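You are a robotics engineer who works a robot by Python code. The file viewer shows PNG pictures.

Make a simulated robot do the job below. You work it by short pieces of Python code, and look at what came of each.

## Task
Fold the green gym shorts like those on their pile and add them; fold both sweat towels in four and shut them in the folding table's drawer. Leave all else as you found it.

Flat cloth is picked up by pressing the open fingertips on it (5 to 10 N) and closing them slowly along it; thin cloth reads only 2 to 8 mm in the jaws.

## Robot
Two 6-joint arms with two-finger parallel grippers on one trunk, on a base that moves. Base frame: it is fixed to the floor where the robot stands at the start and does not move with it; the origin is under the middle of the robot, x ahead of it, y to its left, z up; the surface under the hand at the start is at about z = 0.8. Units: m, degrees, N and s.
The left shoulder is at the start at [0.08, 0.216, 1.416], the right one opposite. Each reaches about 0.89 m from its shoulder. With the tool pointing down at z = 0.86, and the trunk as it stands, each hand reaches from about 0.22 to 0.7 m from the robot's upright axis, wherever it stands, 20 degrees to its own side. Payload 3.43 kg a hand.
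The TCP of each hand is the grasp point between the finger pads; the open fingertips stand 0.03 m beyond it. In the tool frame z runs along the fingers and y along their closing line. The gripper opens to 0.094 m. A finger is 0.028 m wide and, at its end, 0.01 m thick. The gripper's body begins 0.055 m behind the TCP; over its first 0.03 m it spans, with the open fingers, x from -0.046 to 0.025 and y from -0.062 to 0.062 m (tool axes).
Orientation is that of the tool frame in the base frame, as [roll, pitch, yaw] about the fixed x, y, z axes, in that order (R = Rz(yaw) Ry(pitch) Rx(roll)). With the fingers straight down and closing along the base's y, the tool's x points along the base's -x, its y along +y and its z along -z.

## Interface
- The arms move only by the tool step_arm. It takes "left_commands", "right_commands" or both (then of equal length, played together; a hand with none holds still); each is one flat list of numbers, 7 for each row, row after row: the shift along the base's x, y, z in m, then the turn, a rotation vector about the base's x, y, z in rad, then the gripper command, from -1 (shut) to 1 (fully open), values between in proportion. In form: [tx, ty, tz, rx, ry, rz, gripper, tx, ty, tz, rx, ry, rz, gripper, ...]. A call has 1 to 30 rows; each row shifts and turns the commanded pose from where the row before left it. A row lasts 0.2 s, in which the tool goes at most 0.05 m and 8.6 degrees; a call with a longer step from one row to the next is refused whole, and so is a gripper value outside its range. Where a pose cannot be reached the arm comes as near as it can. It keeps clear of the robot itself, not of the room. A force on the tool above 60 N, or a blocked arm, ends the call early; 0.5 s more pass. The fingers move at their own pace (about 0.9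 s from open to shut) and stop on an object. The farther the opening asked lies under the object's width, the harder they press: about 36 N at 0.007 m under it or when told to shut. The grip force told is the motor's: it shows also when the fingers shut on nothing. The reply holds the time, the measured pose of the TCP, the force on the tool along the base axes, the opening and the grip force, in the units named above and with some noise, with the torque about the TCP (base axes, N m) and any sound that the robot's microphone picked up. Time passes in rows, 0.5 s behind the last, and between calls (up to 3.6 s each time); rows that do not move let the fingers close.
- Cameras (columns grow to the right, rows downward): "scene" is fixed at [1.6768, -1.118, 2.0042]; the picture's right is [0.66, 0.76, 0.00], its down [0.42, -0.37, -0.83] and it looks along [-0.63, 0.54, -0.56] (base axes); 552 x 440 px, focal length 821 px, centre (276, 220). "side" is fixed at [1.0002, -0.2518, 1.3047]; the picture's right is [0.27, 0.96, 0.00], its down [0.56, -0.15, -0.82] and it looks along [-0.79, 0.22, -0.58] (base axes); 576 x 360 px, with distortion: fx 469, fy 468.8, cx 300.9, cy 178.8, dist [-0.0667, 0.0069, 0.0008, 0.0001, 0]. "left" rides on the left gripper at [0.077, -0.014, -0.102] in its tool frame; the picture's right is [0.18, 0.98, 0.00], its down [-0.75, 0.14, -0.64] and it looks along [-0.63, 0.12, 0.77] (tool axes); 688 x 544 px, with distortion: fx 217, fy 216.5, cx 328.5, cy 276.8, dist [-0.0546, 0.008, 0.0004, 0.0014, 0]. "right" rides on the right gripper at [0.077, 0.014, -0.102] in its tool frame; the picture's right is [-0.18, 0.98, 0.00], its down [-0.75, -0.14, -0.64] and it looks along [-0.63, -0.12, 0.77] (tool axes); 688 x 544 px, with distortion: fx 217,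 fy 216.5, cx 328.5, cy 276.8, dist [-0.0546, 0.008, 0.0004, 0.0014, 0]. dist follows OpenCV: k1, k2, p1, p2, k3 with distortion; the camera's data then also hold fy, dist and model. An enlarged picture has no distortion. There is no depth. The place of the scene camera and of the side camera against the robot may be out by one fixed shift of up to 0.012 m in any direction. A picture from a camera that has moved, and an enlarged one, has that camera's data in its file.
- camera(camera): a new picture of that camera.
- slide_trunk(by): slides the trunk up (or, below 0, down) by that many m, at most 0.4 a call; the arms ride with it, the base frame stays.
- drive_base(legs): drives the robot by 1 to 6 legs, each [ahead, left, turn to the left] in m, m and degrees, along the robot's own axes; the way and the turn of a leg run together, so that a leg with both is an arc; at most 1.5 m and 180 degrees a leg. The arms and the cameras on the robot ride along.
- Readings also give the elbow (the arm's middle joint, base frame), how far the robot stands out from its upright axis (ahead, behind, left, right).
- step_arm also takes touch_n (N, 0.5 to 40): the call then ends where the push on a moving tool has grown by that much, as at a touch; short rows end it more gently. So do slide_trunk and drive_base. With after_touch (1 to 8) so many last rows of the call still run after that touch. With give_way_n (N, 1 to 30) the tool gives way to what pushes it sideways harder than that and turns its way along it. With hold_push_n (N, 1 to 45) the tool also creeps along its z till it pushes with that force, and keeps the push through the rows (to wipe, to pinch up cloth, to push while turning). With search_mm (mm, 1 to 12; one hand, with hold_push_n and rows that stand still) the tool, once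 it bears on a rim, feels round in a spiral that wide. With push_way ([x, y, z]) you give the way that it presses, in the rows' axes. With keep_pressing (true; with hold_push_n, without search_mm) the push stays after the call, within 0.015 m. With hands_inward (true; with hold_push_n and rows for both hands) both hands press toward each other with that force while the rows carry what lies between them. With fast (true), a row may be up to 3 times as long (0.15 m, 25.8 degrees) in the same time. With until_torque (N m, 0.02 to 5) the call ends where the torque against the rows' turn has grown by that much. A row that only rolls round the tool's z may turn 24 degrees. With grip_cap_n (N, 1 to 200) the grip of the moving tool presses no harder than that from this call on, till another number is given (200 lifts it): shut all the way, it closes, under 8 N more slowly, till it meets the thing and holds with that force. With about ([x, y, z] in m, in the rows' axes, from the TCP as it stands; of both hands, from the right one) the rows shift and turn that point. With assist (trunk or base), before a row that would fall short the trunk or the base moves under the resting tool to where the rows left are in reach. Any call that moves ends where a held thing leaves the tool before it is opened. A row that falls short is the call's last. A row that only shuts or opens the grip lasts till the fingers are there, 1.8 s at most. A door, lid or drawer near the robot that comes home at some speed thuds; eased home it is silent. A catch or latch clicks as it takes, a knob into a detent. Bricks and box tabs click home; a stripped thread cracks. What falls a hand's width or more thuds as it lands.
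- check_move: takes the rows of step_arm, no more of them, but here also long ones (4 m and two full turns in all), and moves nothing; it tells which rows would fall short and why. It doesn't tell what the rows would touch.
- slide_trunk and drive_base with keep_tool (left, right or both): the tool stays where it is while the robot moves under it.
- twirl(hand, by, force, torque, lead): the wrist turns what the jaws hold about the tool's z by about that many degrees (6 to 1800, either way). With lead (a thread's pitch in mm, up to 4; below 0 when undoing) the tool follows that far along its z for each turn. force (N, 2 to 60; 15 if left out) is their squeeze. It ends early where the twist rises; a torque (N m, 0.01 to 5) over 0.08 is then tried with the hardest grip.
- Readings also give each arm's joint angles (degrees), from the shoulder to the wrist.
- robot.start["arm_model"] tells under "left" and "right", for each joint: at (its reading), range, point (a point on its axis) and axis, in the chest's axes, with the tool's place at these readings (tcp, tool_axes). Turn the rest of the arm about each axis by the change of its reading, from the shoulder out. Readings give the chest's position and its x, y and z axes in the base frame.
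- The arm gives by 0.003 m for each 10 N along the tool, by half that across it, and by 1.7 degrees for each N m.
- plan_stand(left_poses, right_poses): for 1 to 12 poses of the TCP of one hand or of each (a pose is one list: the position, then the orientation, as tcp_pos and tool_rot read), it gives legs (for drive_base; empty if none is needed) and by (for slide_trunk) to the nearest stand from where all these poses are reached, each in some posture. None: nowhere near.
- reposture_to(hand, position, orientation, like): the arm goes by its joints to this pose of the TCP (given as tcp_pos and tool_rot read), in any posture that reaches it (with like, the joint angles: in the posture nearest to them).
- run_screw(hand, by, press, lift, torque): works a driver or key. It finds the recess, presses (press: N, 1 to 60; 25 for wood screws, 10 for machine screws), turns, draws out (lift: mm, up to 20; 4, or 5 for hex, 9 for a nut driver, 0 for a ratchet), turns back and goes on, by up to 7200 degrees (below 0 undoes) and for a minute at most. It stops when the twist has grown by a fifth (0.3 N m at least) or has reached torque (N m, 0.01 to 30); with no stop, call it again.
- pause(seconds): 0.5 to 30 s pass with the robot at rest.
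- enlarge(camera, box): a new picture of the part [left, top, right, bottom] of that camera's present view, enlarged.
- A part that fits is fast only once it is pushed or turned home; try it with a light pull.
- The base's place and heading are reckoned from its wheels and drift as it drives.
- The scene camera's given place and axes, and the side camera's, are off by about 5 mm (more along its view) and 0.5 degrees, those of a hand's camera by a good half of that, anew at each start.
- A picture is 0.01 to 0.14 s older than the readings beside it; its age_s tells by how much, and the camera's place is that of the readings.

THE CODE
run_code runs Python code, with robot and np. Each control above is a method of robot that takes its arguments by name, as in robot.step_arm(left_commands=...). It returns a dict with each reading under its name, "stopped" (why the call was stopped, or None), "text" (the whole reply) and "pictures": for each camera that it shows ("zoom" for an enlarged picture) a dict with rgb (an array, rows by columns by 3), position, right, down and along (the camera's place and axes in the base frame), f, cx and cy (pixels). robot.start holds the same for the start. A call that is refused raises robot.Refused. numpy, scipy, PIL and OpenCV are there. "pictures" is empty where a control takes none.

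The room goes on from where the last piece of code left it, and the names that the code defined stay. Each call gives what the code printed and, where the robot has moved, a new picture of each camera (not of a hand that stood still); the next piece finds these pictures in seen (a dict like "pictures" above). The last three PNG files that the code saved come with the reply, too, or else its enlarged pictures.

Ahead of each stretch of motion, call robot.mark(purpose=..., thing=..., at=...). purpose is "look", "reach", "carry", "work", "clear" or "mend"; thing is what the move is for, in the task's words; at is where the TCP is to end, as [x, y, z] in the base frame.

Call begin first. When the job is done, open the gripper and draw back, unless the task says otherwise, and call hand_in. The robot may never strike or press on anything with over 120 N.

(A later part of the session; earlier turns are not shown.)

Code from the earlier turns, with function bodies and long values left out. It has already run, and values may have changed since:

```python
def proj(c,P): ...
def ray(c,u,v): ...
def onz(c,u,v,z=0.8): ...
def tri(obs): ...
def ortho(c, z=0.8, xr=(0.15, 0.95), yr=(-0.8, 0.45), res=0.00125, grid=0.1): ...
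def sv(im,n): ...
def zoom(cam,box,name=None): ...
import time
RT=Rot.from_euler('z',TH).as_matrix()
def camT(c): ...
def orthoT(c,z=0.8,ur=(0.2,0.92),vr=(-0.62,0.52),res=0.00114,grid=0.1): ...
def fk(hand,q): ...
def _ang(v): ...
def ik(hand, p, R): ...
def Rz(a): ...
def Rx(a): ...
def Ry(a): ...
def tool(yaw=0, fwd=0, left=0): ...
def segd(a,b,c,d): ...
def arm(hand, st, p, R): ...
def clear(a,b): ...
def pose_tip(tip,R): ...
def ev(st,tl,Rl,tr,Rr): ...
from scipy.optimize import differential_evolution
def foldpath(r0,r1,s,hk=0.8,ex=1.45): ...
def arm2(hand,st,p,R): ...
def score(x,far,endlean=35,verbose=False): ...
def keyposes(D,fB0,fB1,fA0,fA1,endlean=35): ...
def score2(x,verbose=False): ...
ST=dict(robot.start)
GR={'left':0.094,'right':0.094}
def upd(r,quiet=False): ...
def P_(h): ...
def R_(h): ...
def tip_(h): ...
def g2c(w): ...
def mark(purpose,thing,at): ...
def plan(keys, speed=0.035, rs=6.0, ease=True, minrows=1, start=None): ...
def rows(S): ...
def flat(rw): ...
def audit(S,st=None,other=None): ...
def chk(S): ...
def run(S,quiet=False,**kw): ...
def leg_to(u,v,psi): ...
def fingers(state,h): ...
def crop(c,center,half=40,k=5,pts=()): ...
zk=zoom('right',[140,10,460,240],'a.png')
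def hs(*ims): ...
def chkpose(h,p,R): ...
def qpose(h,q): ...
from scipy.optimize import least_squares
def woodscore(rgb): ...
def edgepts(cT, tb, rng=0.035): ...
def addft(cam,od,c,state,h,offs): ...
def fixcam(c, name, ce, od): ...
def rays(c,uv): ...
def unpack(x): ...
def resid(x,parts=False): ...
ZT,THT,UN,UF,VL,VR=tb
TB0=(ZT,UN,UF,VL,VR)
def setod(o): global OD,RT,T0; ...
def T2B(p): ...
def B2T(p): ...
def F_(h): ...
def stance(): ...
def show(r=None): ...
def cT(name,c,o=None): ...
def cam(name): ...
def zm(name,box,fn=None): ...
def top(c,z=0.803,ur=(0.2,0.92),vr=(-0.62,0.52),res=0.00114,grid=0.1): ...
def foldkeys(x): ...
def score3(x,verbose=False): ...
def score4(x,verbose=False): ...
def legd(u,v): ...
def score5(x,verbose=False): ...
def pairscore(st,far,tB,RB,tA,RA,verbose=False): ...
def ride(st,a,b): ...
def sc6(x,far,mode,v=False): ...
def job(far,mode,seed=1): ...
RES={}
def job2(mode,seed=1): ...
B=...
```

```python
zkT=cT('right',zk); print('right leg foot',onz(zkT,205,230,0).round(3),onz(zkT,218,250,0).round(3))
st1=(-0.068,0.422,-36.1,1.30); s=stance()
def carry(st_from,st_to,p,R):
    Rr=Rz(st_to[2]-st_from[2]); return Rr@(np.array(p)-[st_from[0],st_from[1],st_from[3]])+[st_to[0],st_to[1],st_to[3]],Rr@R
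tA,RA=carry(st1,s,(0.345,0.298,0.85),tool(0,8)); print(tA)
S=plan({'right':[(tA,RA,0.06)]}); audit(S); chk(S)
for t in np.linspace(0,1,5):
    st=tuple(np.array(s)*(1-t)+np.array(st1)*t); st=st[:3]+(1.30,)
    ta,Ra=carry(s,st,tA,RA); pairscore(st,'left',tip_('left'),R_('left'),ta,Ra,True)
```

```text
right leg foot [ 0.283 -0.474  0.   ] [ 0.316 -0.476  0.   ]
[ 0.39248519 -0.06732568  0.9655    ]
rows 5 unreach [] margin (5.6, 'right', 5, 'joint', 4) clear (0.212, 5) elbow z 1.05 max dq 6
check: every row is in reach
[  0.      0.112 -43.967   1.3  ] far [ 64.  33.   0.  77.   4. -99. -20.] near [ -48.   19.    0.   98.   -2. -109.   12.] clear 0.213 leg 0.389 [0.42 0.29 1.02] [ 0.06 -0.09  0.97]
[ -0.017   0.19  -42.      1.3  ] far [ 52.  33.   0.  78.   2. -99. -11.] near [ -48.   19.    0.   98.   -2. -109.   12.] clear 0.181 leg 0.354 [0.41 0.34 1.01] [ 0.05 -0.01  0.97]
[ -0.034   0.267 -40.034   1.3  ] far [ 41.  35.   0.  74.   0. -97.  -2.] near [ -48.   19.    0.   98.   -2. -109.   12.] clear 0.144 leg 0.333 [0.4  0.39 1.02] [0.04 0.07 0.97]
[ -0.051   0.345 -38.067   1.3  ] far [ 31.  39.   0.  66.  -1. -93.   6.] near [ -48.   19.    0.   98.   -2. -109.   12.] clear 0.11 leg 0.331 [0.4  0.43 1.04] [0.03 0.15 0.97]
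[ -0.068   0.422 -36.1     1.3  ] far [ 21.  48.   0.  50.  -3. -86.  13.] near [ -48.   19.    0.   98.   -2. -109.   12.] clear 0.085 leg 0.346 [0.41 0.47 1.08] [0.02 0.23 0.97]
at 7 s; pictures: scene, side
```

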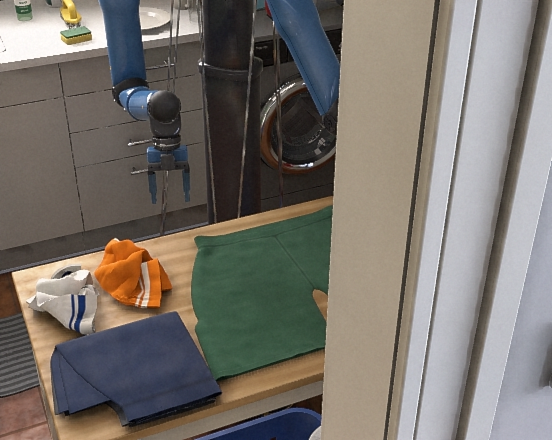

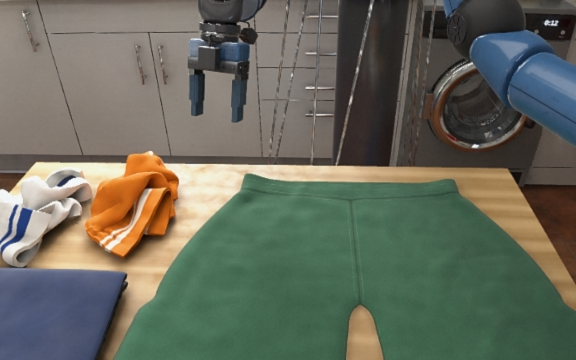

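```python
def reloc(cams=('left','right'),apply=True,sig=(0.008,0.008,0.02)):
    raw={k:robot.camera(camera=k)['pictures'][k] for k in cams}
    o0=OD.copy(); o=o0.copy(); s=np.array(ST['robot x, y, heading'][:2])
    for it in range(2):
        EP={k:edgepts(cT(k,c,o),TB0,0.03 if it==0 else 0.02) for k,c in raw.items()}
        def f(x):
            R=[]
            for k,c in raw.items():
                if not EP[k]: continue
                cc=cT(k,c,x); d=rays(cc,[e[1:] for e in EP[k]]); p=cc['position']
                for (e,_,_),dd in zip(EP[k],d):
                    p0,ax={'n':((UN,0,ZT),(0,1,0)),'f':((UF,0,ZT),(0,1,0)),'l':((0,VL,ZT),(1,0,0)),'r':((0,VR,ZT),(1,0,0))}[e]
                    n=np.cross(np.array(p0)-p,ax); R.append(dd@n/np.linalg.norm(n)*c['f']/1.5)
            pos=lambda y:Rz(np.degrees(y[2]))[:2,:2]@s+y[:2]
            return np.r_[R,(pos(x)-pos(o0))/sig[0],(x[2]-o0[2])/sig[2]]
        r=least_squares(f,o,loss='cauchy',x_scale=0.01); o=r.x
    before=stance(); setod(o); after=stance()
    print('reloc',{k:{e:sum(x[0]==e for x in ep) for e in 'nflr'} for k,ep in EP.items()},'med res',np.median(np.abs(r.fun)).round(2),'shift',(np.array(after)-before).round(4))
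    if not apply: setod(o0)
mark('reach','green gym shorts (left waist corner)',(0.345,0.298,0.88))
run(S,quiet=True)
upd(robot.slide_trunk(by=1.30-stance()[3],keep_tool='left'))
if tip_('right')[2]>0.835:
    upd(robot.drive_base(legs=[leg_to(*st1[:3])],keep_tool='left'))
    reloc(); show()
```

```text
left tip [0.7642 0.3918 0.8608] z [ 0.21 -0.   -0.98] w 0.061 gF 0.1 F [-1.1 -0.1 -0.6] q [ 63.  33.   0.  78.   4. -99. -20.]
  right tip [ 0.3928 -0.0674  0.8505] z [ 0.14 -0.02 -0.99] w 0.061 gF 0.0 F [ 0.  -1.6  2.8] q [ -48.   19.    0.   98.   -2. -110.   11.]
  stance [  0.      0.112 -43.967   1.3  ] t 10.6
  left tip [0.7675 0.3919 0.8598] z [ 0.21 -0.01 -0.98] w 0.061 gF 0.1 F [-0.7 -2.8 -2.3] q [ 21.  48.   0.  50.  -3. -86.  14.]
  right tip [0.3478 0.3002 0.8502] z [ 0.14 -0.   -0.99] w 0.061 gF 0.0 F [ 1.  -1.4  0.2] q [ -48.   19.    0.   98.   -2. -110.   11.]
  stance [ -0.063   0.43  -36.667   1.3  ] t 17.4
reloc {'left': {'n': 0, 'f': 10, 'l': 3, 'r': 0}, 'right': {'n': 0, 'f': 0, 'l': 13, 'r': 1}} med res 0.14 shift [-0.001  -0.0072  0.4538  0.    ]
  left tip [0.7667 0.3913 0.8598] z [ 0.21 -0.01 -0.98] w 0.061 gF 0.1 F [-0.7 -2.8 -2.3] q [ 21.  48.   0.  50.  -3. -86.  14.]
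  right tip [0.3477 0.2962 0.8502] z [ 0.14  0.   -0.99] w 0.061 gF 0.0 F [ 1.  -1.4  0.2] q [ -48.   19.    0.   98.   -2. -110.   11.]
  stance [ -0.064   0.423 -36.213   1.3  ] t 17.4
at 17 s; pictures: scene, right, left, side
```

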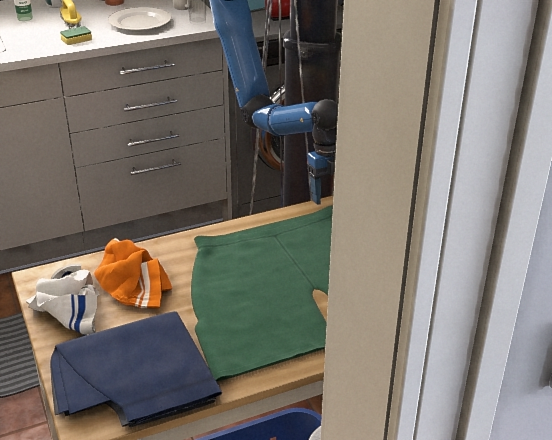

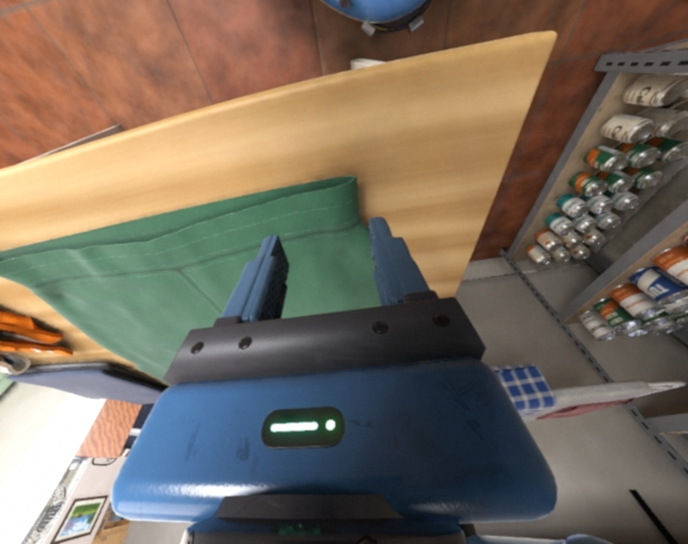

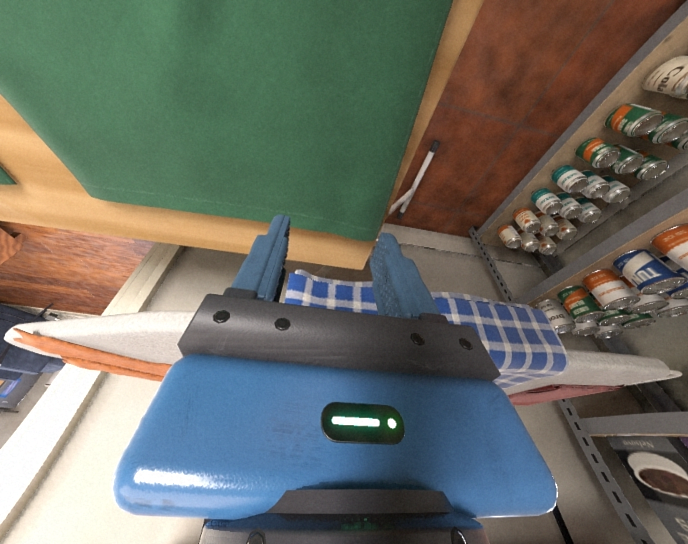

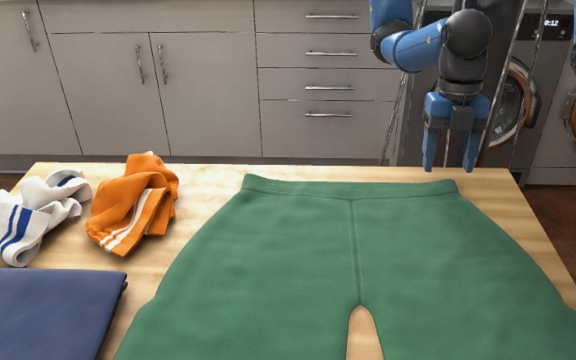

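```python
def still(hs_,n,w=None): return {h+'_commands':flat([[0,0,0,0,0,0,g2c(GR[h] if w is None else w)]]*n) for h in hs_}
S=plan({'left':[((0.768,0.403,0.835),tool(0,10),0.06),((0.768,0.404,0.816),tool(0,9),0.06)],
        'right':[((0.347,0.295,0.83),tool(0,4),0.06),((0.347,0.295,0.816),tool(0,2),0.06)]},speed=0.02)
if audit(S):
    mark('reach','green gym shorts (left hem and waist corners)',(0.765,0.404,0.832))
    run(S)
    upd(robot.step_arm(**still(('left','right'),9),hold_push_n=7))
```

```text
rows 4 unreach [] margin (5.4, 'right', 0, 'joint', 4) clear (0.087, 0) elbow z 0.97 max dq 6
left joints allow a turn about the tool's z of: [180.0, -150.0] | right joints allow a turn about the tool's z of: [160.0, -180.0]
  left tip [0.7673 0.4044 0.8156] z [ 0.15  0.   -0.99] w 0.061 gF 0.1 F [ 1.  -0.5  0.1] q [ 22.  52.   0.  35.  -2. -78.  14.]
  right tip [0.3468 0.295  0.816 ] z [ 0.03  0.   -1.  ] w 0.061 gF 0.1 F [-0.2 -0.6  0.9] q [ -47.   21.    0.   89.   -0. -108.   11.]
  stance [ -0.064   0.423 -36.213   1.3  ] t 18.9
left joints allow a turn about the tool's z of: [180.0, -150.0] | right joints allow a turn about the tool's z of: [160.0, -180.0]
  left tip [0.7705 0.4035 0.8039] z [ 0.15 -0.   -0.99] w 0.06 gF 0.1 F [-1.5 -0.5  7.3] q [ 22.  55.   0.  25.  -2. -72.  14.]
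  right tip [0.3464 0.2949 0.8046] z [ 0.03  0.   -1.  ] w 0.06 gF 0.0 F [ 0.2 -0.5  2.4] q [ -47.   21.    0.   88.   -0. -106.   11.]
  stance [ -0.064   0.423 -36.113   1.3  ] t 21.3
at 21 s; pictures: scene, right, left, side
```

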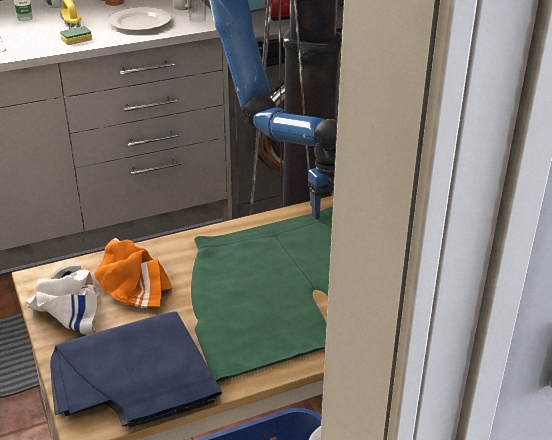

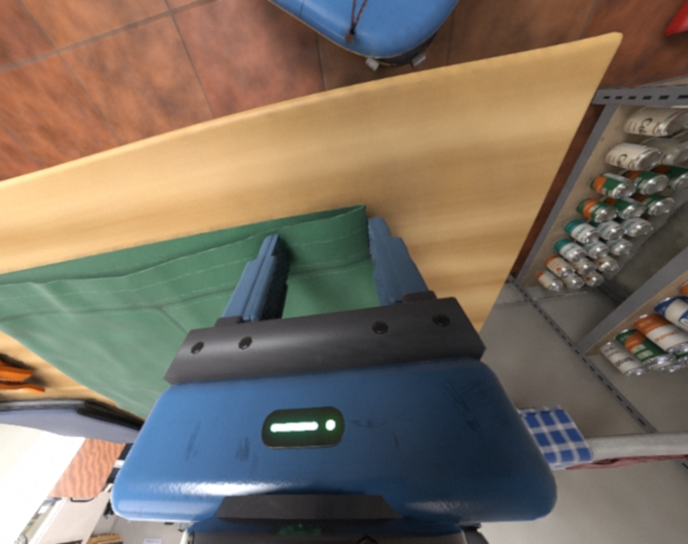

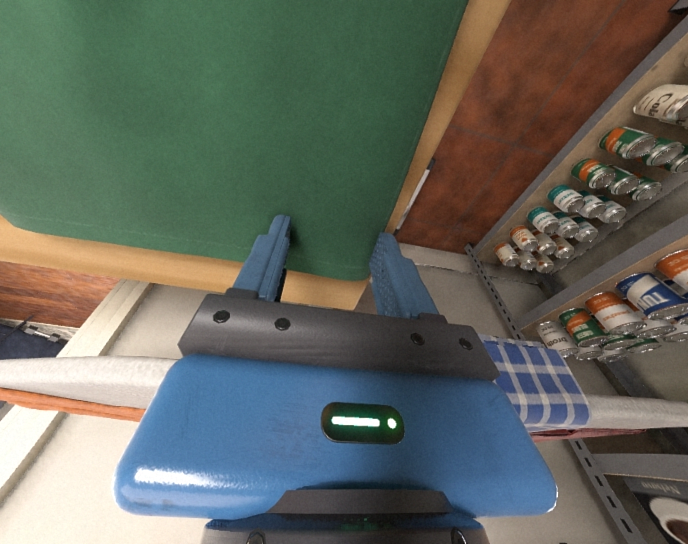

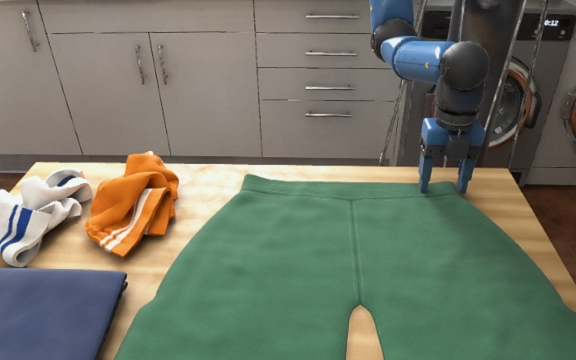

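```python
def pinchrows(h,shift,pre=3,n=9,post=3):
    w0=GR[h]; d=RT@np.array(shift,float)/n
    return [[0,0,0,0,0,0,g2c(w0)]]*pre+[list(d)+[0,0,0,g2c(w0*(1-(i+1)/n))] for i in range(n)]+[[0,0,0,0,0,0,-1]]*post
def pinch(shifts,push=7,pre=3,n=9,post=3):
    r=robot.step_arm(**{h+'_commands':flat(pinchrows(h,s,pre,n,post)) for h,s in shifts.items()},hold_push_n=push)
    for h in shifts: GR[h]=0.0
    return upd(r)
mark('work','green gym shorts (pinch left edge)',(0.765,0.385,0.832))
pinch({'left':(0,-0.02,0),'right':(0,-0.02,0)},push=7,pre=4)
zl=zm('left',[240,150,440,310],'a.png'); zr=zm('right',[240,150,440,310],'b.png'); zs=zm('side',[380,130,520,230],'c.png')
```

```text
left joints allow a turn about the tool's z of: [180.0, -150.0] | right joints allow a turn about the tool's z of: [160.0, -180.0]
  left tip [0.7706 0.3853 0.8042] z [ 0.16 -0.   -0.99] w 0.0095 gF 35.6 F [-1.1  0.8  7. ] q [ 21.  60.   0.  14.  -2. -66.  16.]
  right tip [0.348  0.2769 0.8035] z [ 0.04  0.   -1.  ] w 0.0088 gF 23.2 F [1.2 3.4 6.6] q [ -45.   20.    0.   88.   -0. -106.    8.]
  stance [ -0.064   0.423 -36.113   1.3  ] t 24.7
at 25 s; pictures: scene, right, left, side, a.png, b.png, c.png
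```

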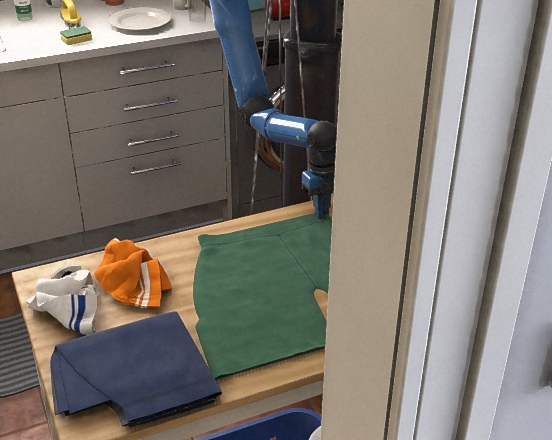

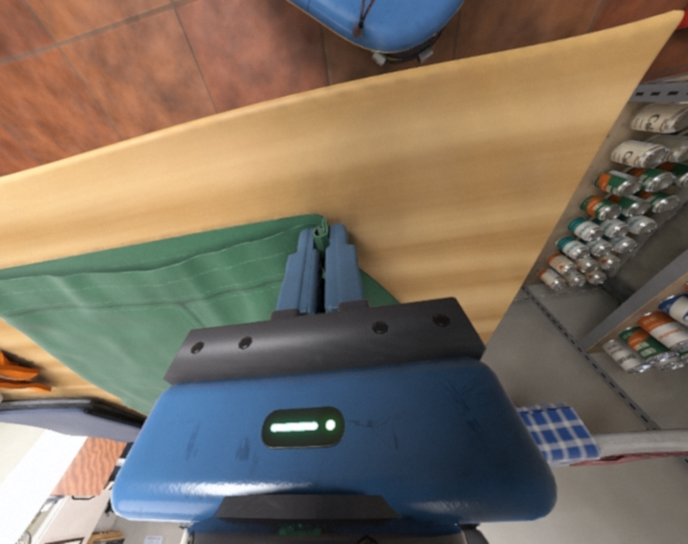

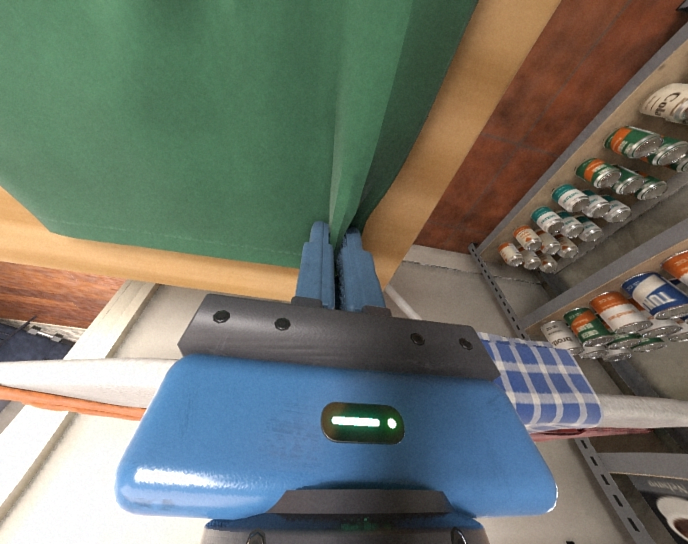

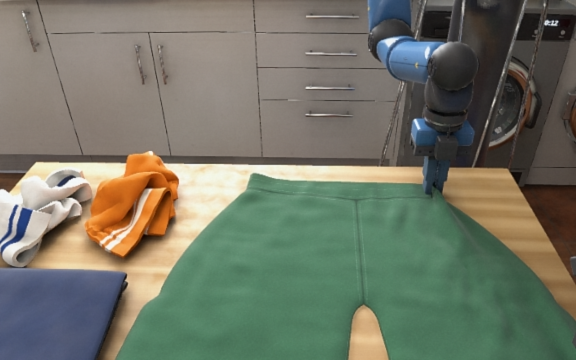

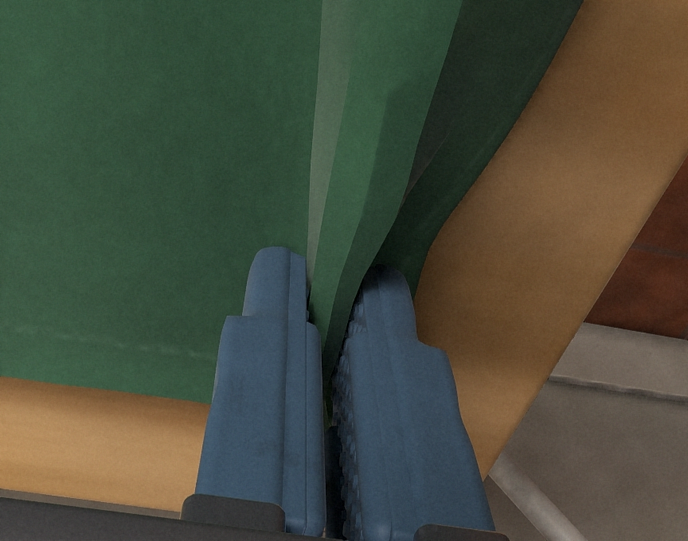

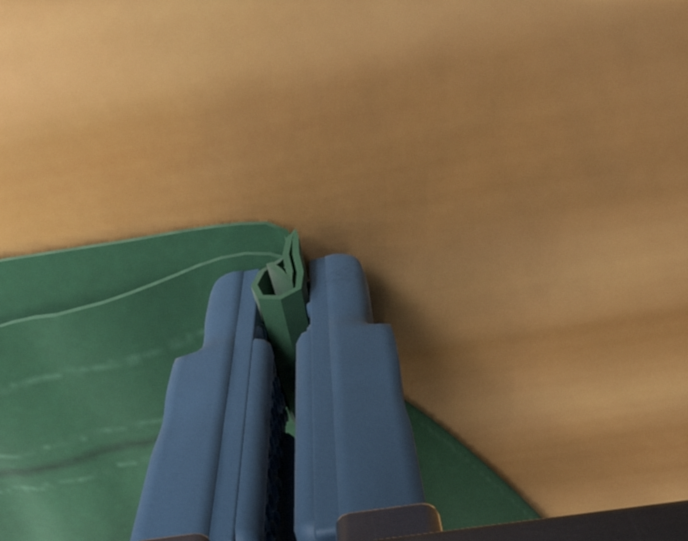

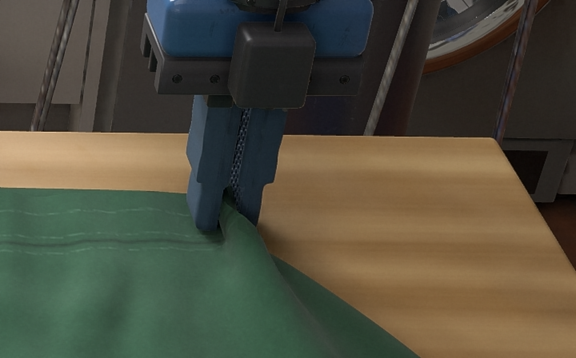

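```python
print(onz(cam('side'),359,200,0.806),onz(cam('side'),365,305,0.804))
VC=0.135; s=stance()
A1=np.array((0.349,VC+0.10,0.882));B1=np.array((0.769,VC+0.17,0.955)); ang=np.degrees(np.arctan2(0.07,0.42))
RB1=tool(ang*0.7,17,14);RA1=tool(ang*0.7,17,14)
def ride2(st,A1,A2,dpsi):
    o=np.array([A2[0],A2[1],0])+Rz(dpsi)@(np.array([st[0],st[1],0])-np.array([A1[0],A1[1],0])); return (o[0],o[1],st[2]+dpsi,st[3])
A2=np.array((0.349,VC-0.10,0.882))
for sk in[(-0.048,0.283,-35.5,1.30),(-0.045,0.29,-36.1,1.30),(-0.04,0.28,-34,1.30),(-0.035,0.27,-33,1.30)]:
    print('---'); pairscore(s,'left',B1,RB1,A1,RA1,True); pairscore(sk,'left',B1,RB1,A1,RA1,True)
    s2=ride2(sk,A1,A2,-2*ang); pairscore(s2,'left',(0.77,-0.105,0.818),tool(0,28,15),(0.349,0.005,0.818),tool(0,5,15),True)
S=plan({'left':[((0.77,0.378,0.83),tool(0,12,0)),((0.77,0.35,0.89),tool(3,15,6)),(B1,RB1)],'right':[((0.348,0.274,0.817),tool(0,4,0)),((0.348,0.26,0.848),tool(3,11,6)),(A1,RA1)]},speed=0.022)
audit(S); chk(S)
```

```text
[0.37963224 0.14147912 0.806     ] [0.61113276 0.1324769  0.804     ]
---
[ -0.064   0.423 -36.113   1.3  ] far [  8.  62.   0.  37. -21. -92.  31.] near [ -32.   15.    0.  108.   17. -107.   -1.] clear 0.145 leg 0.342 [0.42 0.39 1.16] [0.   0.19 0.96]
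[ -0.048   0.283 -35.5     1.3  ] far [  19.   46.    0.   69.  -20. -103.   15.] near [ -51.   14.    0.  109.   11. -103.   16.] clear 0.054 leg 0.342 [0.42 0.33 1.07] [0.01 0.1  0.96]
[ -0.011   0.209 -54.425   1.3  ] far [ 11.  55.   0.  22. -32. -69.  49.] near [ -45.   21.    0.   89.   16. -106.   -3.] clear 0.062 leg 0.338 [0.44 0.05 1.12] [ 0.02 -0.01  0.97]
---
[ -0.064   0.423 -36.113   1.3  ] far [  8.  62.   0.  37. -21. -92.  31.] near [ -32.   15.    0.  108.   17. -107.   -1.] clear 0.145 leg 0.342 [0.42 0.39 1.16] [0.   0.19 0.96]
[ -0.045   0.29  -36.1     1.3  ] far [  19.   45.    0.   70.  -20. -104.   15.] near [ -51.   14.    0.  109.   11. -104.   15.] clear 0.056 leg 0.337 [0.42 0.33 1.07] [0.01 0.1  0.96]
[ -0.006   0.215 -55.025   1.3  ] far [ 11.  54.   0.  25. -31. -70.  49.] near [ -45.   20.    0.   89.   16. -106.   -4.] clear 0.061 leg 0.331 [0.44 0.05 1.12] [ 0.02 -0.    0.97]
---
[ -0.064   0.423 -36.113   1.3  ] far [  8.  62.   0.  37. -21. -92.  31.] near [ -32.   15.    0.  108.   17. -107.   -1.] clear 0.145 leg 0.342 [0.42 0.39 1.16] [0.   0.19 0.96]
[ -0.04   0.28 -34.     1.3 ] far [  17.   45.    0.   70.  -20. -104.   15.] near [ -51.   12.    0.  111.   10. -104.   17.] clear 0.054 leg 0.335 [0.42 0.33 1.07] [0.01 0.09 0.95]
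[ -0.004   0.204 -52.925   1.3  ] far [  9.  53.   0.  27. -31. -71.  48.] near [ -45.   19.    0.   92.   16. -107.   -2.] clear 0.058 leg 0.336 [0.44 0.05 1.11] [ 0.02 -0.01  0.97]
---
[ -0.064   0.423 -36.113   1.3  ] far [  8.  62.   0.  37. -21. -92.  31.] near [ -32.   15.    0.  108.   17. -107.   -1.] clear 0.145 leg 0.342 [0.42 0.39 1.16] [0.   0.19 0.96]
[ -0.035   0.27  -33.      1.3  ] far [  17.   44.    0.   72.  -20. -104.   14.] near [ -52.   12.    0.  112.   10. -104.   18.] clear 0.051 leg 0.333 [0.42 0.33 1.07] [0.02 0.08 0.95]
[ -0.003   0.193 -51.925   1.3  ] far [  8.  50.   0.  32. -31. -73.  46.] near [ -45.   18.    0.   93.   16. -107.   -1.] clear 0.05 leg 0.34 [0.43 0.05 1.1 ] [ 0.02 -0.02  0.97]
rows 9 unreach [] margin (7.7, 'right', 2, 'joint', 4) clear (0.103, 2) elbow z 0.96 max dq 10
check: every row is in reach
at 25 s; pictures: scene, side
```

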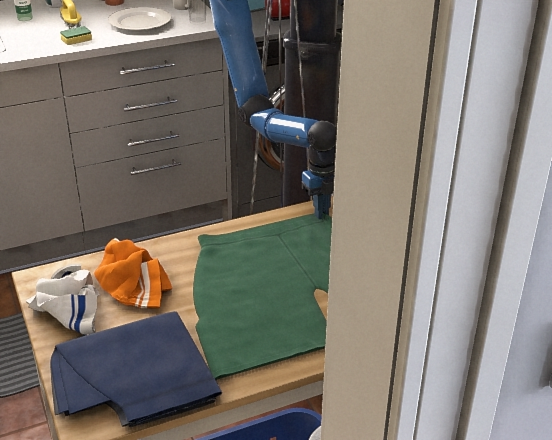

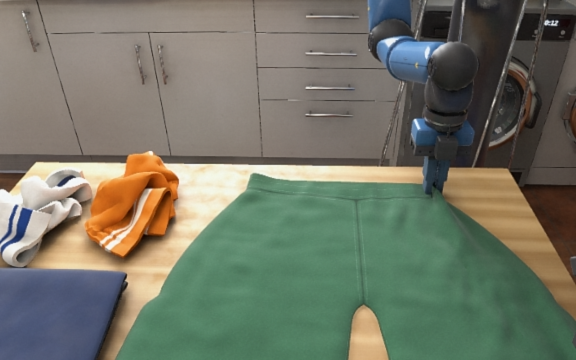

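```python
mark('work','green gym shorts (fold lengthwise)',B1)
run(S)
```

```text
left joints allow a turn about the tool's z of: [200.0, -140.0] | right joints allow a turn about the tool's z of: [170.0, -170.0]
  left tip [0.7685 0.304  0.9509] z [ 0.27  0.27 -0.93] w 0.0087 gF 31.9 F [ 0.3 -1.6 -3.3] q [  8.  62.   0.  36. -21. -91.  31.]
  right tip [0.3485 0.2335 0.8777] z [ 0.26  0.26 -0.93] w 0.0087 gF 23.2 F [ 0.1 -0.6  1.2] q [ -32.   15.    0.  107.   17. -107.   -1.]
  stance [ -0.064   0.423 -36.213   1.3  ] t 27.2
at 27 s; pictures: scene, right, left, side
```

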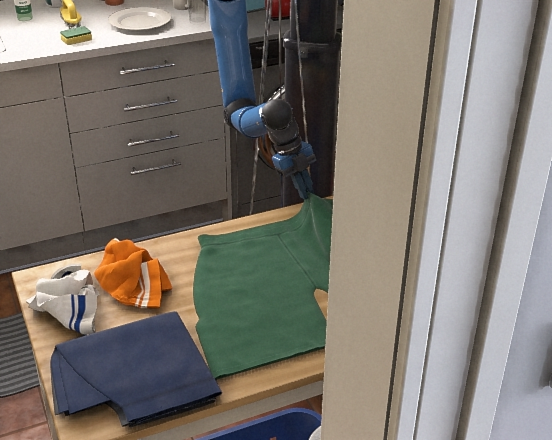

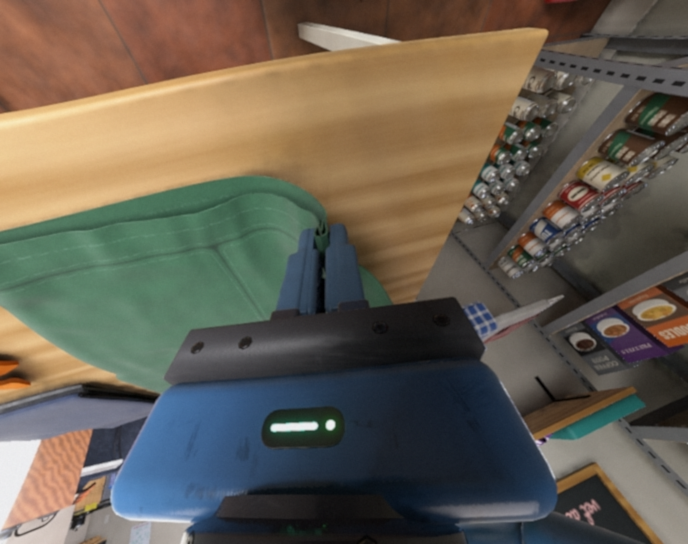

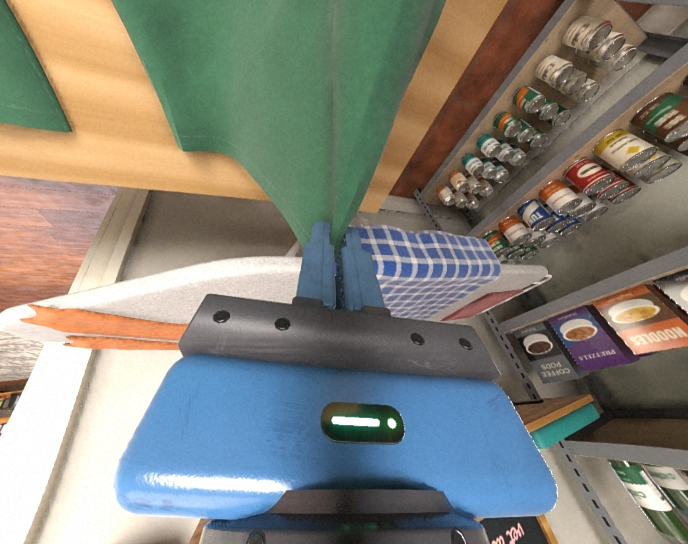

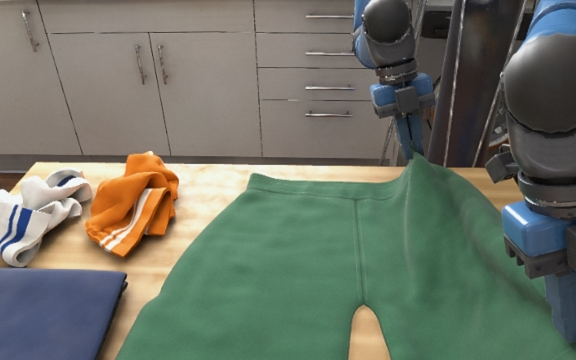

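```python
mark('work','green gym shorts (fold lengthwise)',(0.77,-0.035,0.98))
r=upd(robot.drive_base(legs=[leg_to(-0.045,0.288,-35.5)],keep_tool='both'))
reloc()
a=tip_('right');b=tip_('left'); print(a,b)
pairscore(stance(),'left',b,R_('left'),a,R_('right'),True)
```

```text
left tip [0.7691 0.3012 0.9506] z [ 0.27  0.27 -0.93] w 0.0087 gF 31.8 F [ 0.1 -4.6 -1.2] q [  18.   45.    0.   69.  -20. -103.   16.]
  right tip [0.3494 0.232  0.8771] z [ 0.26  0.26 -0.93] w 0.0087 gF 23.2 F [-0.8 -2.6  1. ] q [ -50.   13.    0.  109.   11. -104.   15.]
  stance [ -0.042   0.287 -35.613   1.3  ] t 30.6
reloc {'left': {'n': 0, 'f': 7, 'l': 12, 'r': 0}, 'right': {'n': 0, 'f': 0, 'l': 18, 'r': 0}} med res 0.11 shift [-0.0007 -0.0012  0.3702  0.    ]
[0.34896279 0.23334499 0.87705421] [0.76821595 0.30517972 0.95059136]
[ -0.043   0.286 -35.243   1.3  ] far [  18.   45.    0.   70.  -20. -103.   16.] near [ -51.   13.    0.  109.   11. -104.   15.] clear 0.055 leg 0.336 [0.42 0.33 1.07] [0.01 0.1  0.96]
at 31 s; pictures: scene, side
```

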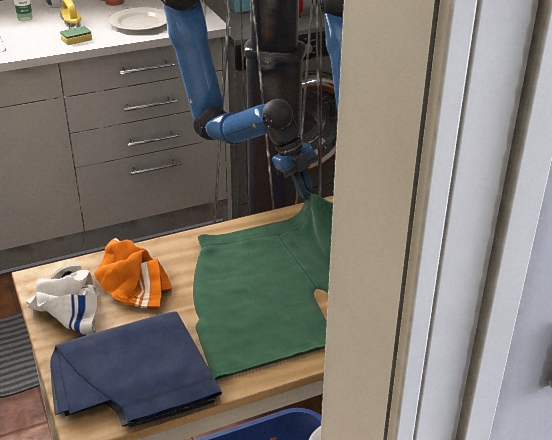

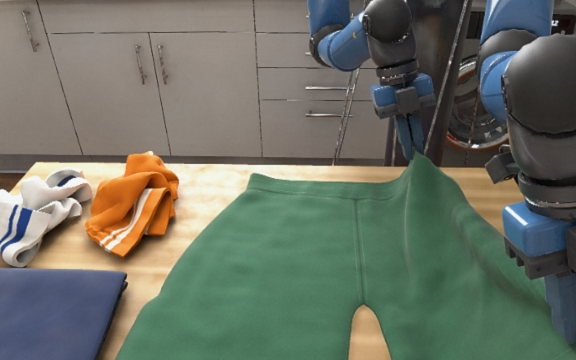

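```python
A2=np.array((0.349,0.139-0.097,0.877)); dpsi=-2*np.degrees(np.arctan2(b[1]-a[1],b[0]-a[0]))-0.8
s2=ride2(stance(),a,A2,dpsi); print(np.round(s2,3),carry(stance(),s2,b,R_('left'))[0])
r=upd(robot.drive_base(legs=[leg_to(*s2[:3])]))
reloc(); show()
```

```text
[ -0.001   0.227 -55.488   1.3  ] [ 0.76720932 -0.03568142  0.95059136]
  left tip [ 0.7686 -0.0328  0.95  ] z [ 0.34  0.16 -0.93] w 0.0085 gF 32.0 F [-1.3  0.3 -2.1] q [  18.   45.    0.   69.  -20. -103.   16.]
  right tip [0.35   0.0424 0.8768] z [ 0.33  0.16 -0.93] w 0.0087 gF 23.0 F [ 0.4 -0.1  0.1] q [ -50.   13.    0.  109.   11. -104.   15.]
  stance [ -0.001   0.231 -55.243   1.3  ] t 32.6
reloc {'left': {'n': 0, 'f': 21, 'l': 3, 'r': 0}, 'right': {'n': 0, 'f': 7, 'l': 19, 'r': 0}} med res 0.09 shift [ 0.0004 -0.0008 -0.6336  0.    ]
  left tip [ 0.766  -0.0421  0.95  ] z [ 0.34  0.16 -0.93] w 0.0085 gF 32.0 F [-1.3  0.3 -2.1] q [  18.   45.    0.   69.  -20. -103.   16.]
  right tip [0.3483 0.0377 0.8768] z [ 0.33  0.16 -0.93] w 0.0087 gF 23.0 F [ 0.4 -0.1  0.1] q [ -50.   13.    0.  109.   11. -104.   15.]
  stance [ -0.001   0.23  -55.877   1.3  ] t 32.6
at 33 s; pictures: scene, right, left, side
```

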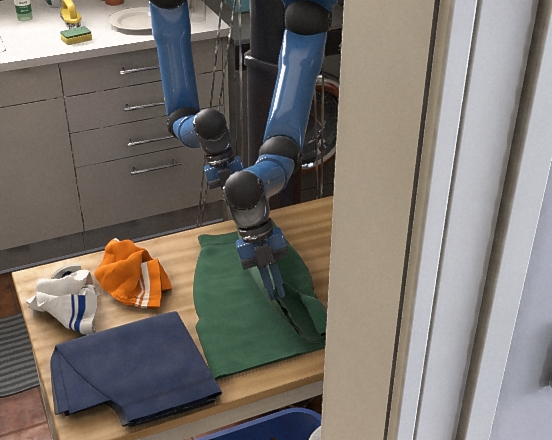

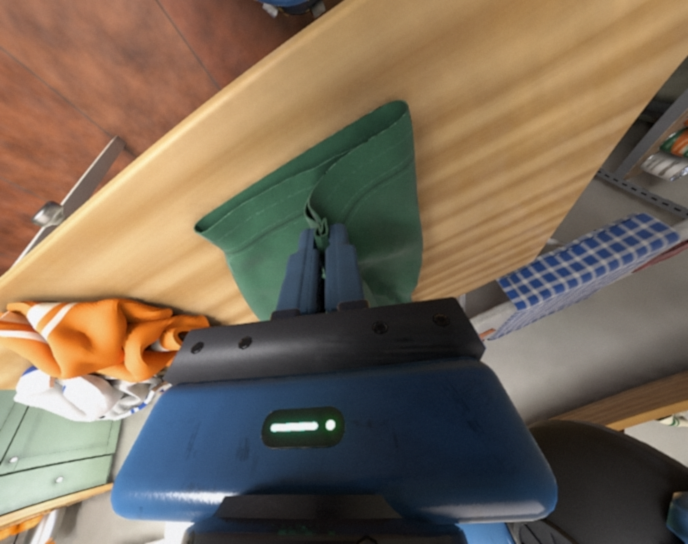

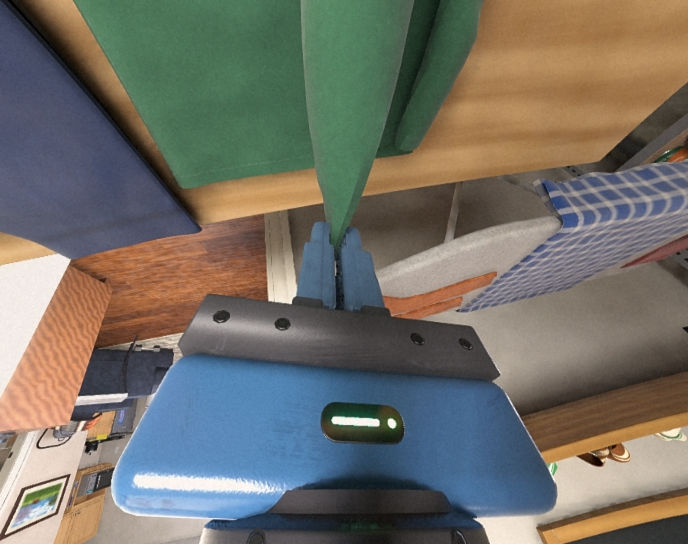

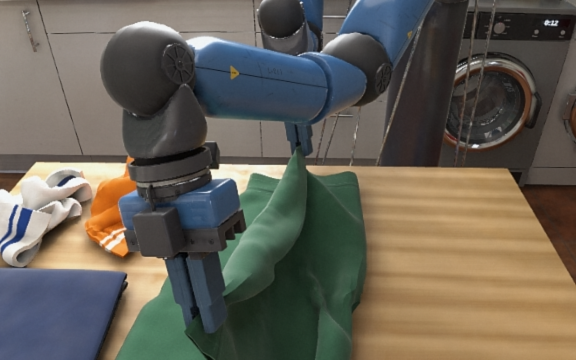

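```python
zs=zm('scene',[180,210,340,390],'a.png'); zd=zm('side',[140,140,400,360],'b.png'); zl=zm('left',[250,0,520,260],'c.png')
print(onz(cam('side'),357,176,0.81),onz(cam('side'),366,260,0.81),onz(cam('right'),405,101,0.805),onz(cam('right'),196,228,0.807))
```

```text
[0.31155891 0.14254979 0.81      ] [0.53096425 0.1401573  0.81      ] [0.3275602  0.14257558 0.805     ] [ 0.32168492 -0.06005723  0.807     ]
at 33 s; pictures: a.png, b.png, c.png
```

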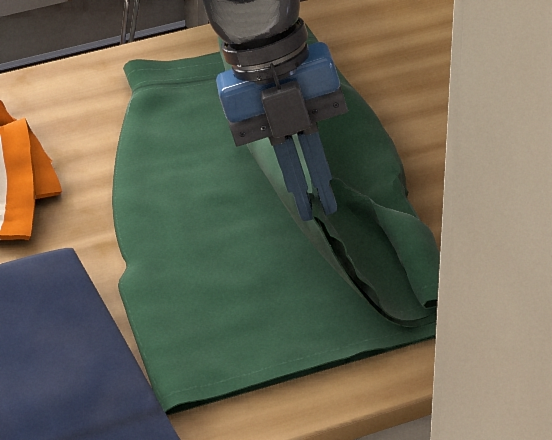

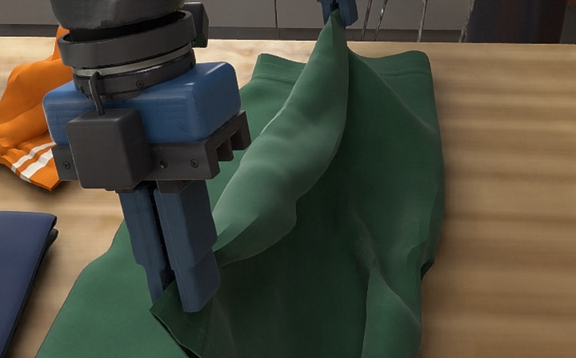

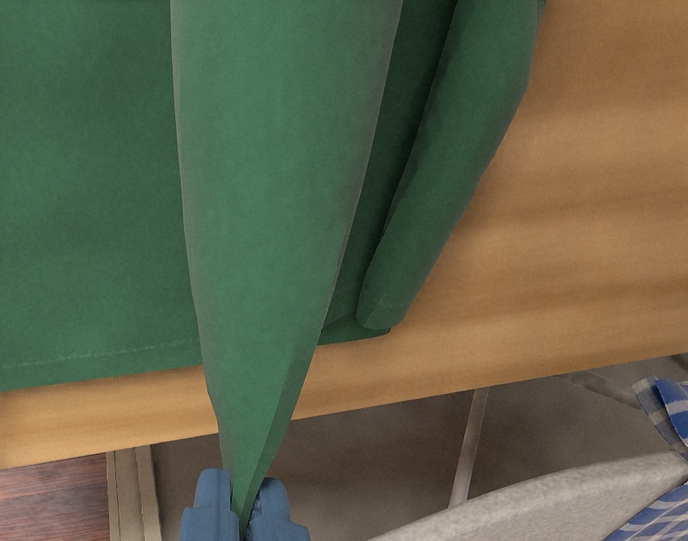

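```python
zs=zm('scene',[255,270,340,350],'a.png'); zd=zm('side',[260,240,380,360],'b.png'); zl=zm('right',[270,80,450,260],'c.png')
```

```text
at 33 s; pictures: a.png, b.png, c.png
```

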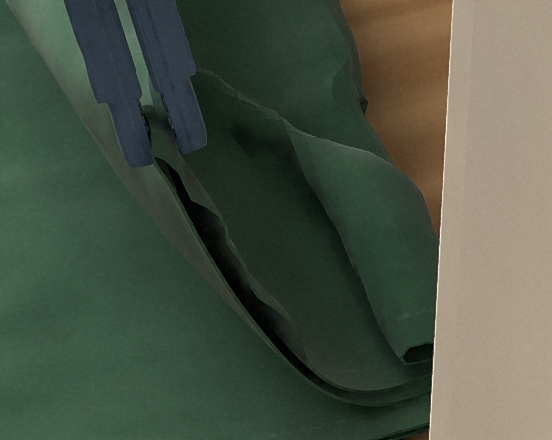

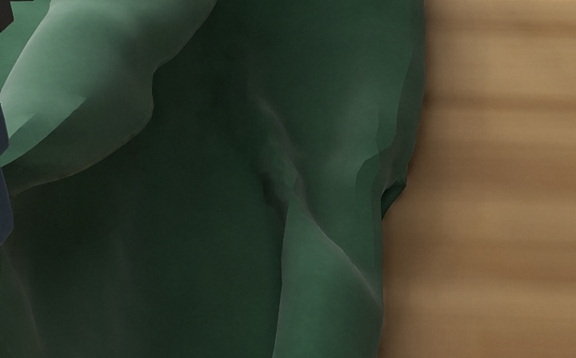

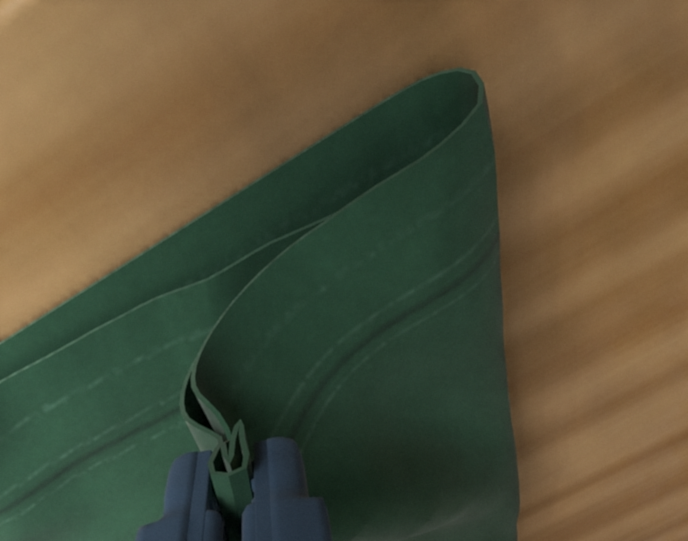

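```python
def onu(c,u,v,U):
    d=ray(c,u,v); return c['position']+d*(U-c['position'][0])/d[0]
for p in[(152,165),(185,210),(240,300),(290,365),(340,400),(390,402),(430,392),(432,350),(405,355),(430,428),(390,437)]:
    print(p,onu(zs,*p,0.80).round(3),onz(zs,*p,0.81).round(3))
L=cam('left'); print(onz(L,412,151,0.8),onz(L,398,148,0.82),onz(L,182,187,0.8),onz(L,476,35,0.82),onz(L,440,5,0.83))
```

```text
(152, 165) [ 0.8   -0.06   0.976] [0.618 0.022 0.81 ]
(185, 210) [ 0.8   -0.047  0.951] [0.649 0.023 0.81 ]
(240, 300) [ 0.8   -0.024  0.9  ] [0.708 0.02  0.81 ]
(290, 365) [ 0.8   -0.003  0.861] [0.75  0.022 0.81 ]
(340, 400) [0.8   0.019 0.835] [0.776 0.031 0.81 ]
(390, 402) [0.8   0.04  0.826] [0.785 0.049 0.81 ]
(430, 392) [0.8   0.057 0.825] [0.786 0.065 0.81 ]
(432, 350) [0.8   0.057 0.846] [0.765 0.077 0.81 ]
(405, 355) [0.8   0.046 0.848] [0.763 0.066 0.81 ]
(430, 428) [0.8   0.058 0.806] [0.804 0.056 0.81 ]
(390, 437) [0.8   0.041 0.808] [0.802 0.04  0.81 ]
[0.79934736 0.0916556  0.8       ] [0.78091046 0.0616053  0.82      ] [ 0.79683613 -0.19260491  0.8       ] [0.69226671 0.10906377 0.82      ] [0.6730519  0.06499856 0.83      ]
at 33 s; pictures: none, as the robot has not moved
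```

```python
for fw,lf in((20,10),(28,5),(32,5),(35,0)):
    S=plan({'left':[((0.762,0.0,1.0),tool(-10,(20+fw)/2,lf)),((0.756,0.045,1.045),tool(-8,fw,lf))],'right':[((0.349,0.04,0.886),tool(-12,17,14)),((0.351,0.042,0.895),tool(-10,17,14))]},speed=0.022)
    audit(S); print(arm('left',stance(),*S['left'][-1][:2])['q'].round(),arm('right',stance(),*S['right'][-1][:2])['q'].round())
```

```text
rows 7 unreach [] margin (-4.2, 'left', 7, 'joint', 4) clear (0.057, 1) elbow z 0.96 max dq 5
[  25.   43.    0.   93.  -19. -119.    9.] [ -50.   15.    0.  110.   13. -106.   12.]
rows 7 unreach [] margin (1.6, 'left', 7, 'joint', 4) clear (0.054, 2) elbow z 0.96 max dq 7
[  26.   38.    0.  101.  -16. -113.   11.] [ -50.   15.    0.  110.   13. -106.   12.]
rows 7 unreach [] margin (4.9, 'left', 7, 'joint', 4) clear (0.052, 2) elbow z 0.96 max dq 8
[  25.   35.    0.  104.  -17. -110.   11.] [ -50.   15.    0.  110.   13. -106.   12.]
rows 8 unreach [] margin (5.1, 'right', 6, 'joint', 0) clear (0.053, 2) elbow z 0.96 max dq 7
[  27.   33.    0.  108.  -12. -107.   14.] [ -50.   15.    0.  110.   13. -106.   12.]
at 33 s; pictures: none, as the robot has not moved
```

```python
S=plan({'left':[((0.762,0.0,1.0),tool(-10,26,7)),((0.756,0.045,1.045),tool(-8,32,5))],'right':[((0.349,0.04,0.886),tool(-12,17,14)),((0.351,0.042,0.895),tool(-10,17,14))]},speed=0.02)
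audit(S)
mark('mend','green gym shorts (let the curled leg edge drop open)',(0.74,0.045,1.07))
run(S)
zs=zm('scene',[230,220,340,360],'a.png')
```

```text
rows 8 unreach [] margin (4.9, 'left', 8, 'joint', 4) clear (0.051, 3) elbow z 0.96 max dq 6
left joints allow a turn about the tool's z of: [180.0, -160.0] | right joints allow a turn about the tool's z of: [160.0, -180.0]
  left tip [0.7558 0.0462 1.0457] z [ 0.54 -0.   -0.84] w 0.0085 gF 31.8 F [-1.1 -2.2 -3.4] q [  26.   35.    0.  105.  -16. -110.   11.]
  right tip [0.3507 0.0426 0.8948] z [ 0.33  0.17 -0.93] w 0.0087 gF 22.6 F [-0.1 -1.  -1.3] q [ -50.   15.    0.  110.   12. -106.   12.]
  stance [ -0.001   0.23  -55.777   1.3  ] t 34.7
at 35 s; pictures: scene, right, left, side, a.png
```

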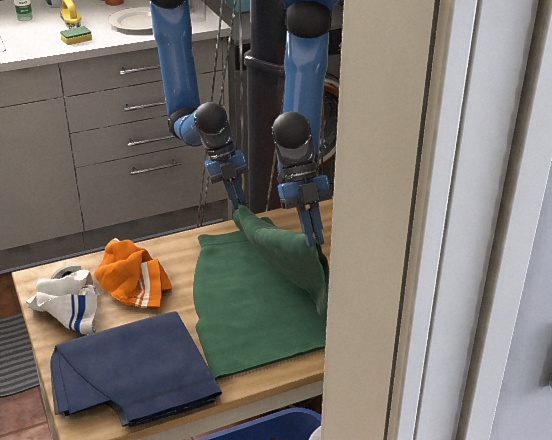

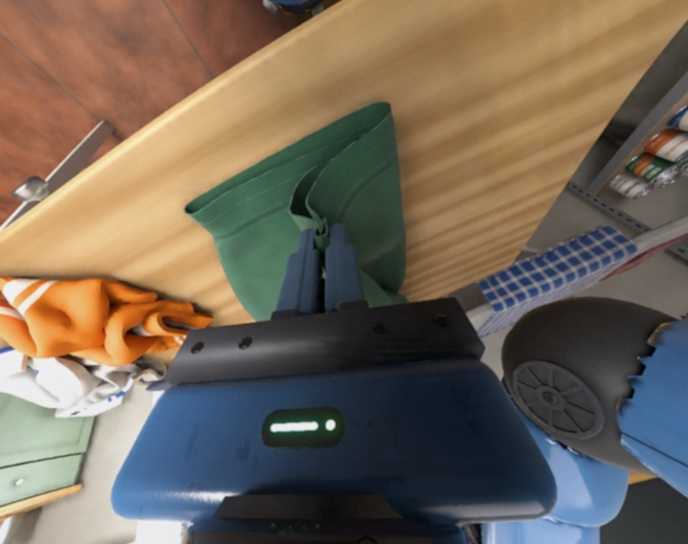

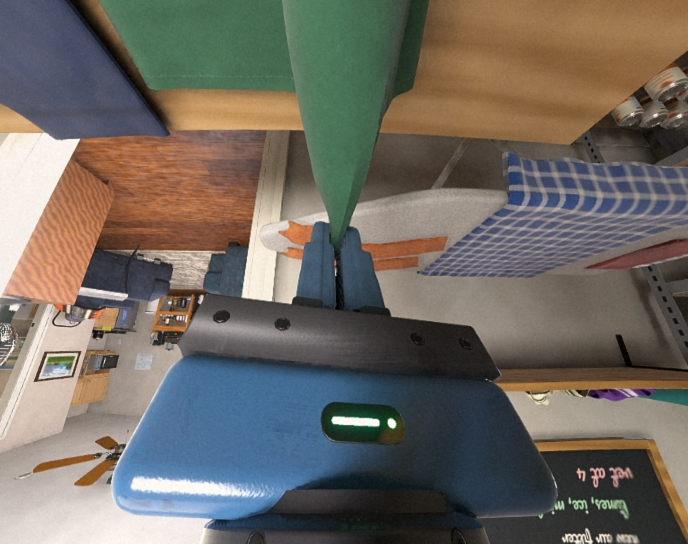

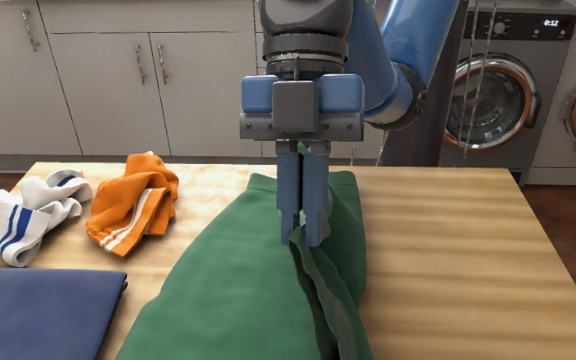

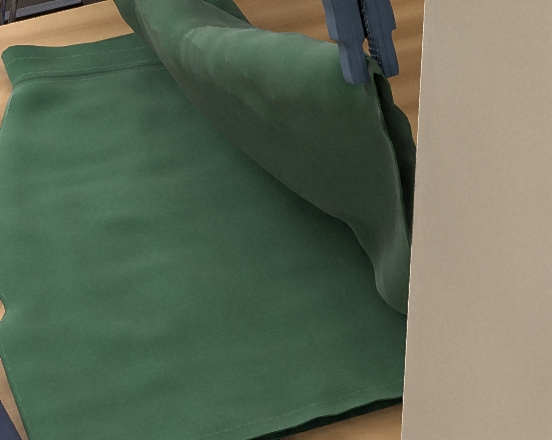

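```python
zd=zm('side',[260,220,400,360],'b.png'); zl=zm('left',[320,0,470,140],'c.png'); zs=zm('scene',[280,270,340,340],'a.png')
L=cam('left'); print(onz(L,413,88,0.8),onz(L,386,105,0.83),onz(L,142,88,0.8))
```

```text
[0.79352475 0.15202992 0.8       ] [0.79751715 0.11554054 0.83      ] [ 0.79701057 -0.20351356  0.8       ]
at 36 s; pictures: b.png, c.png, a.png
```

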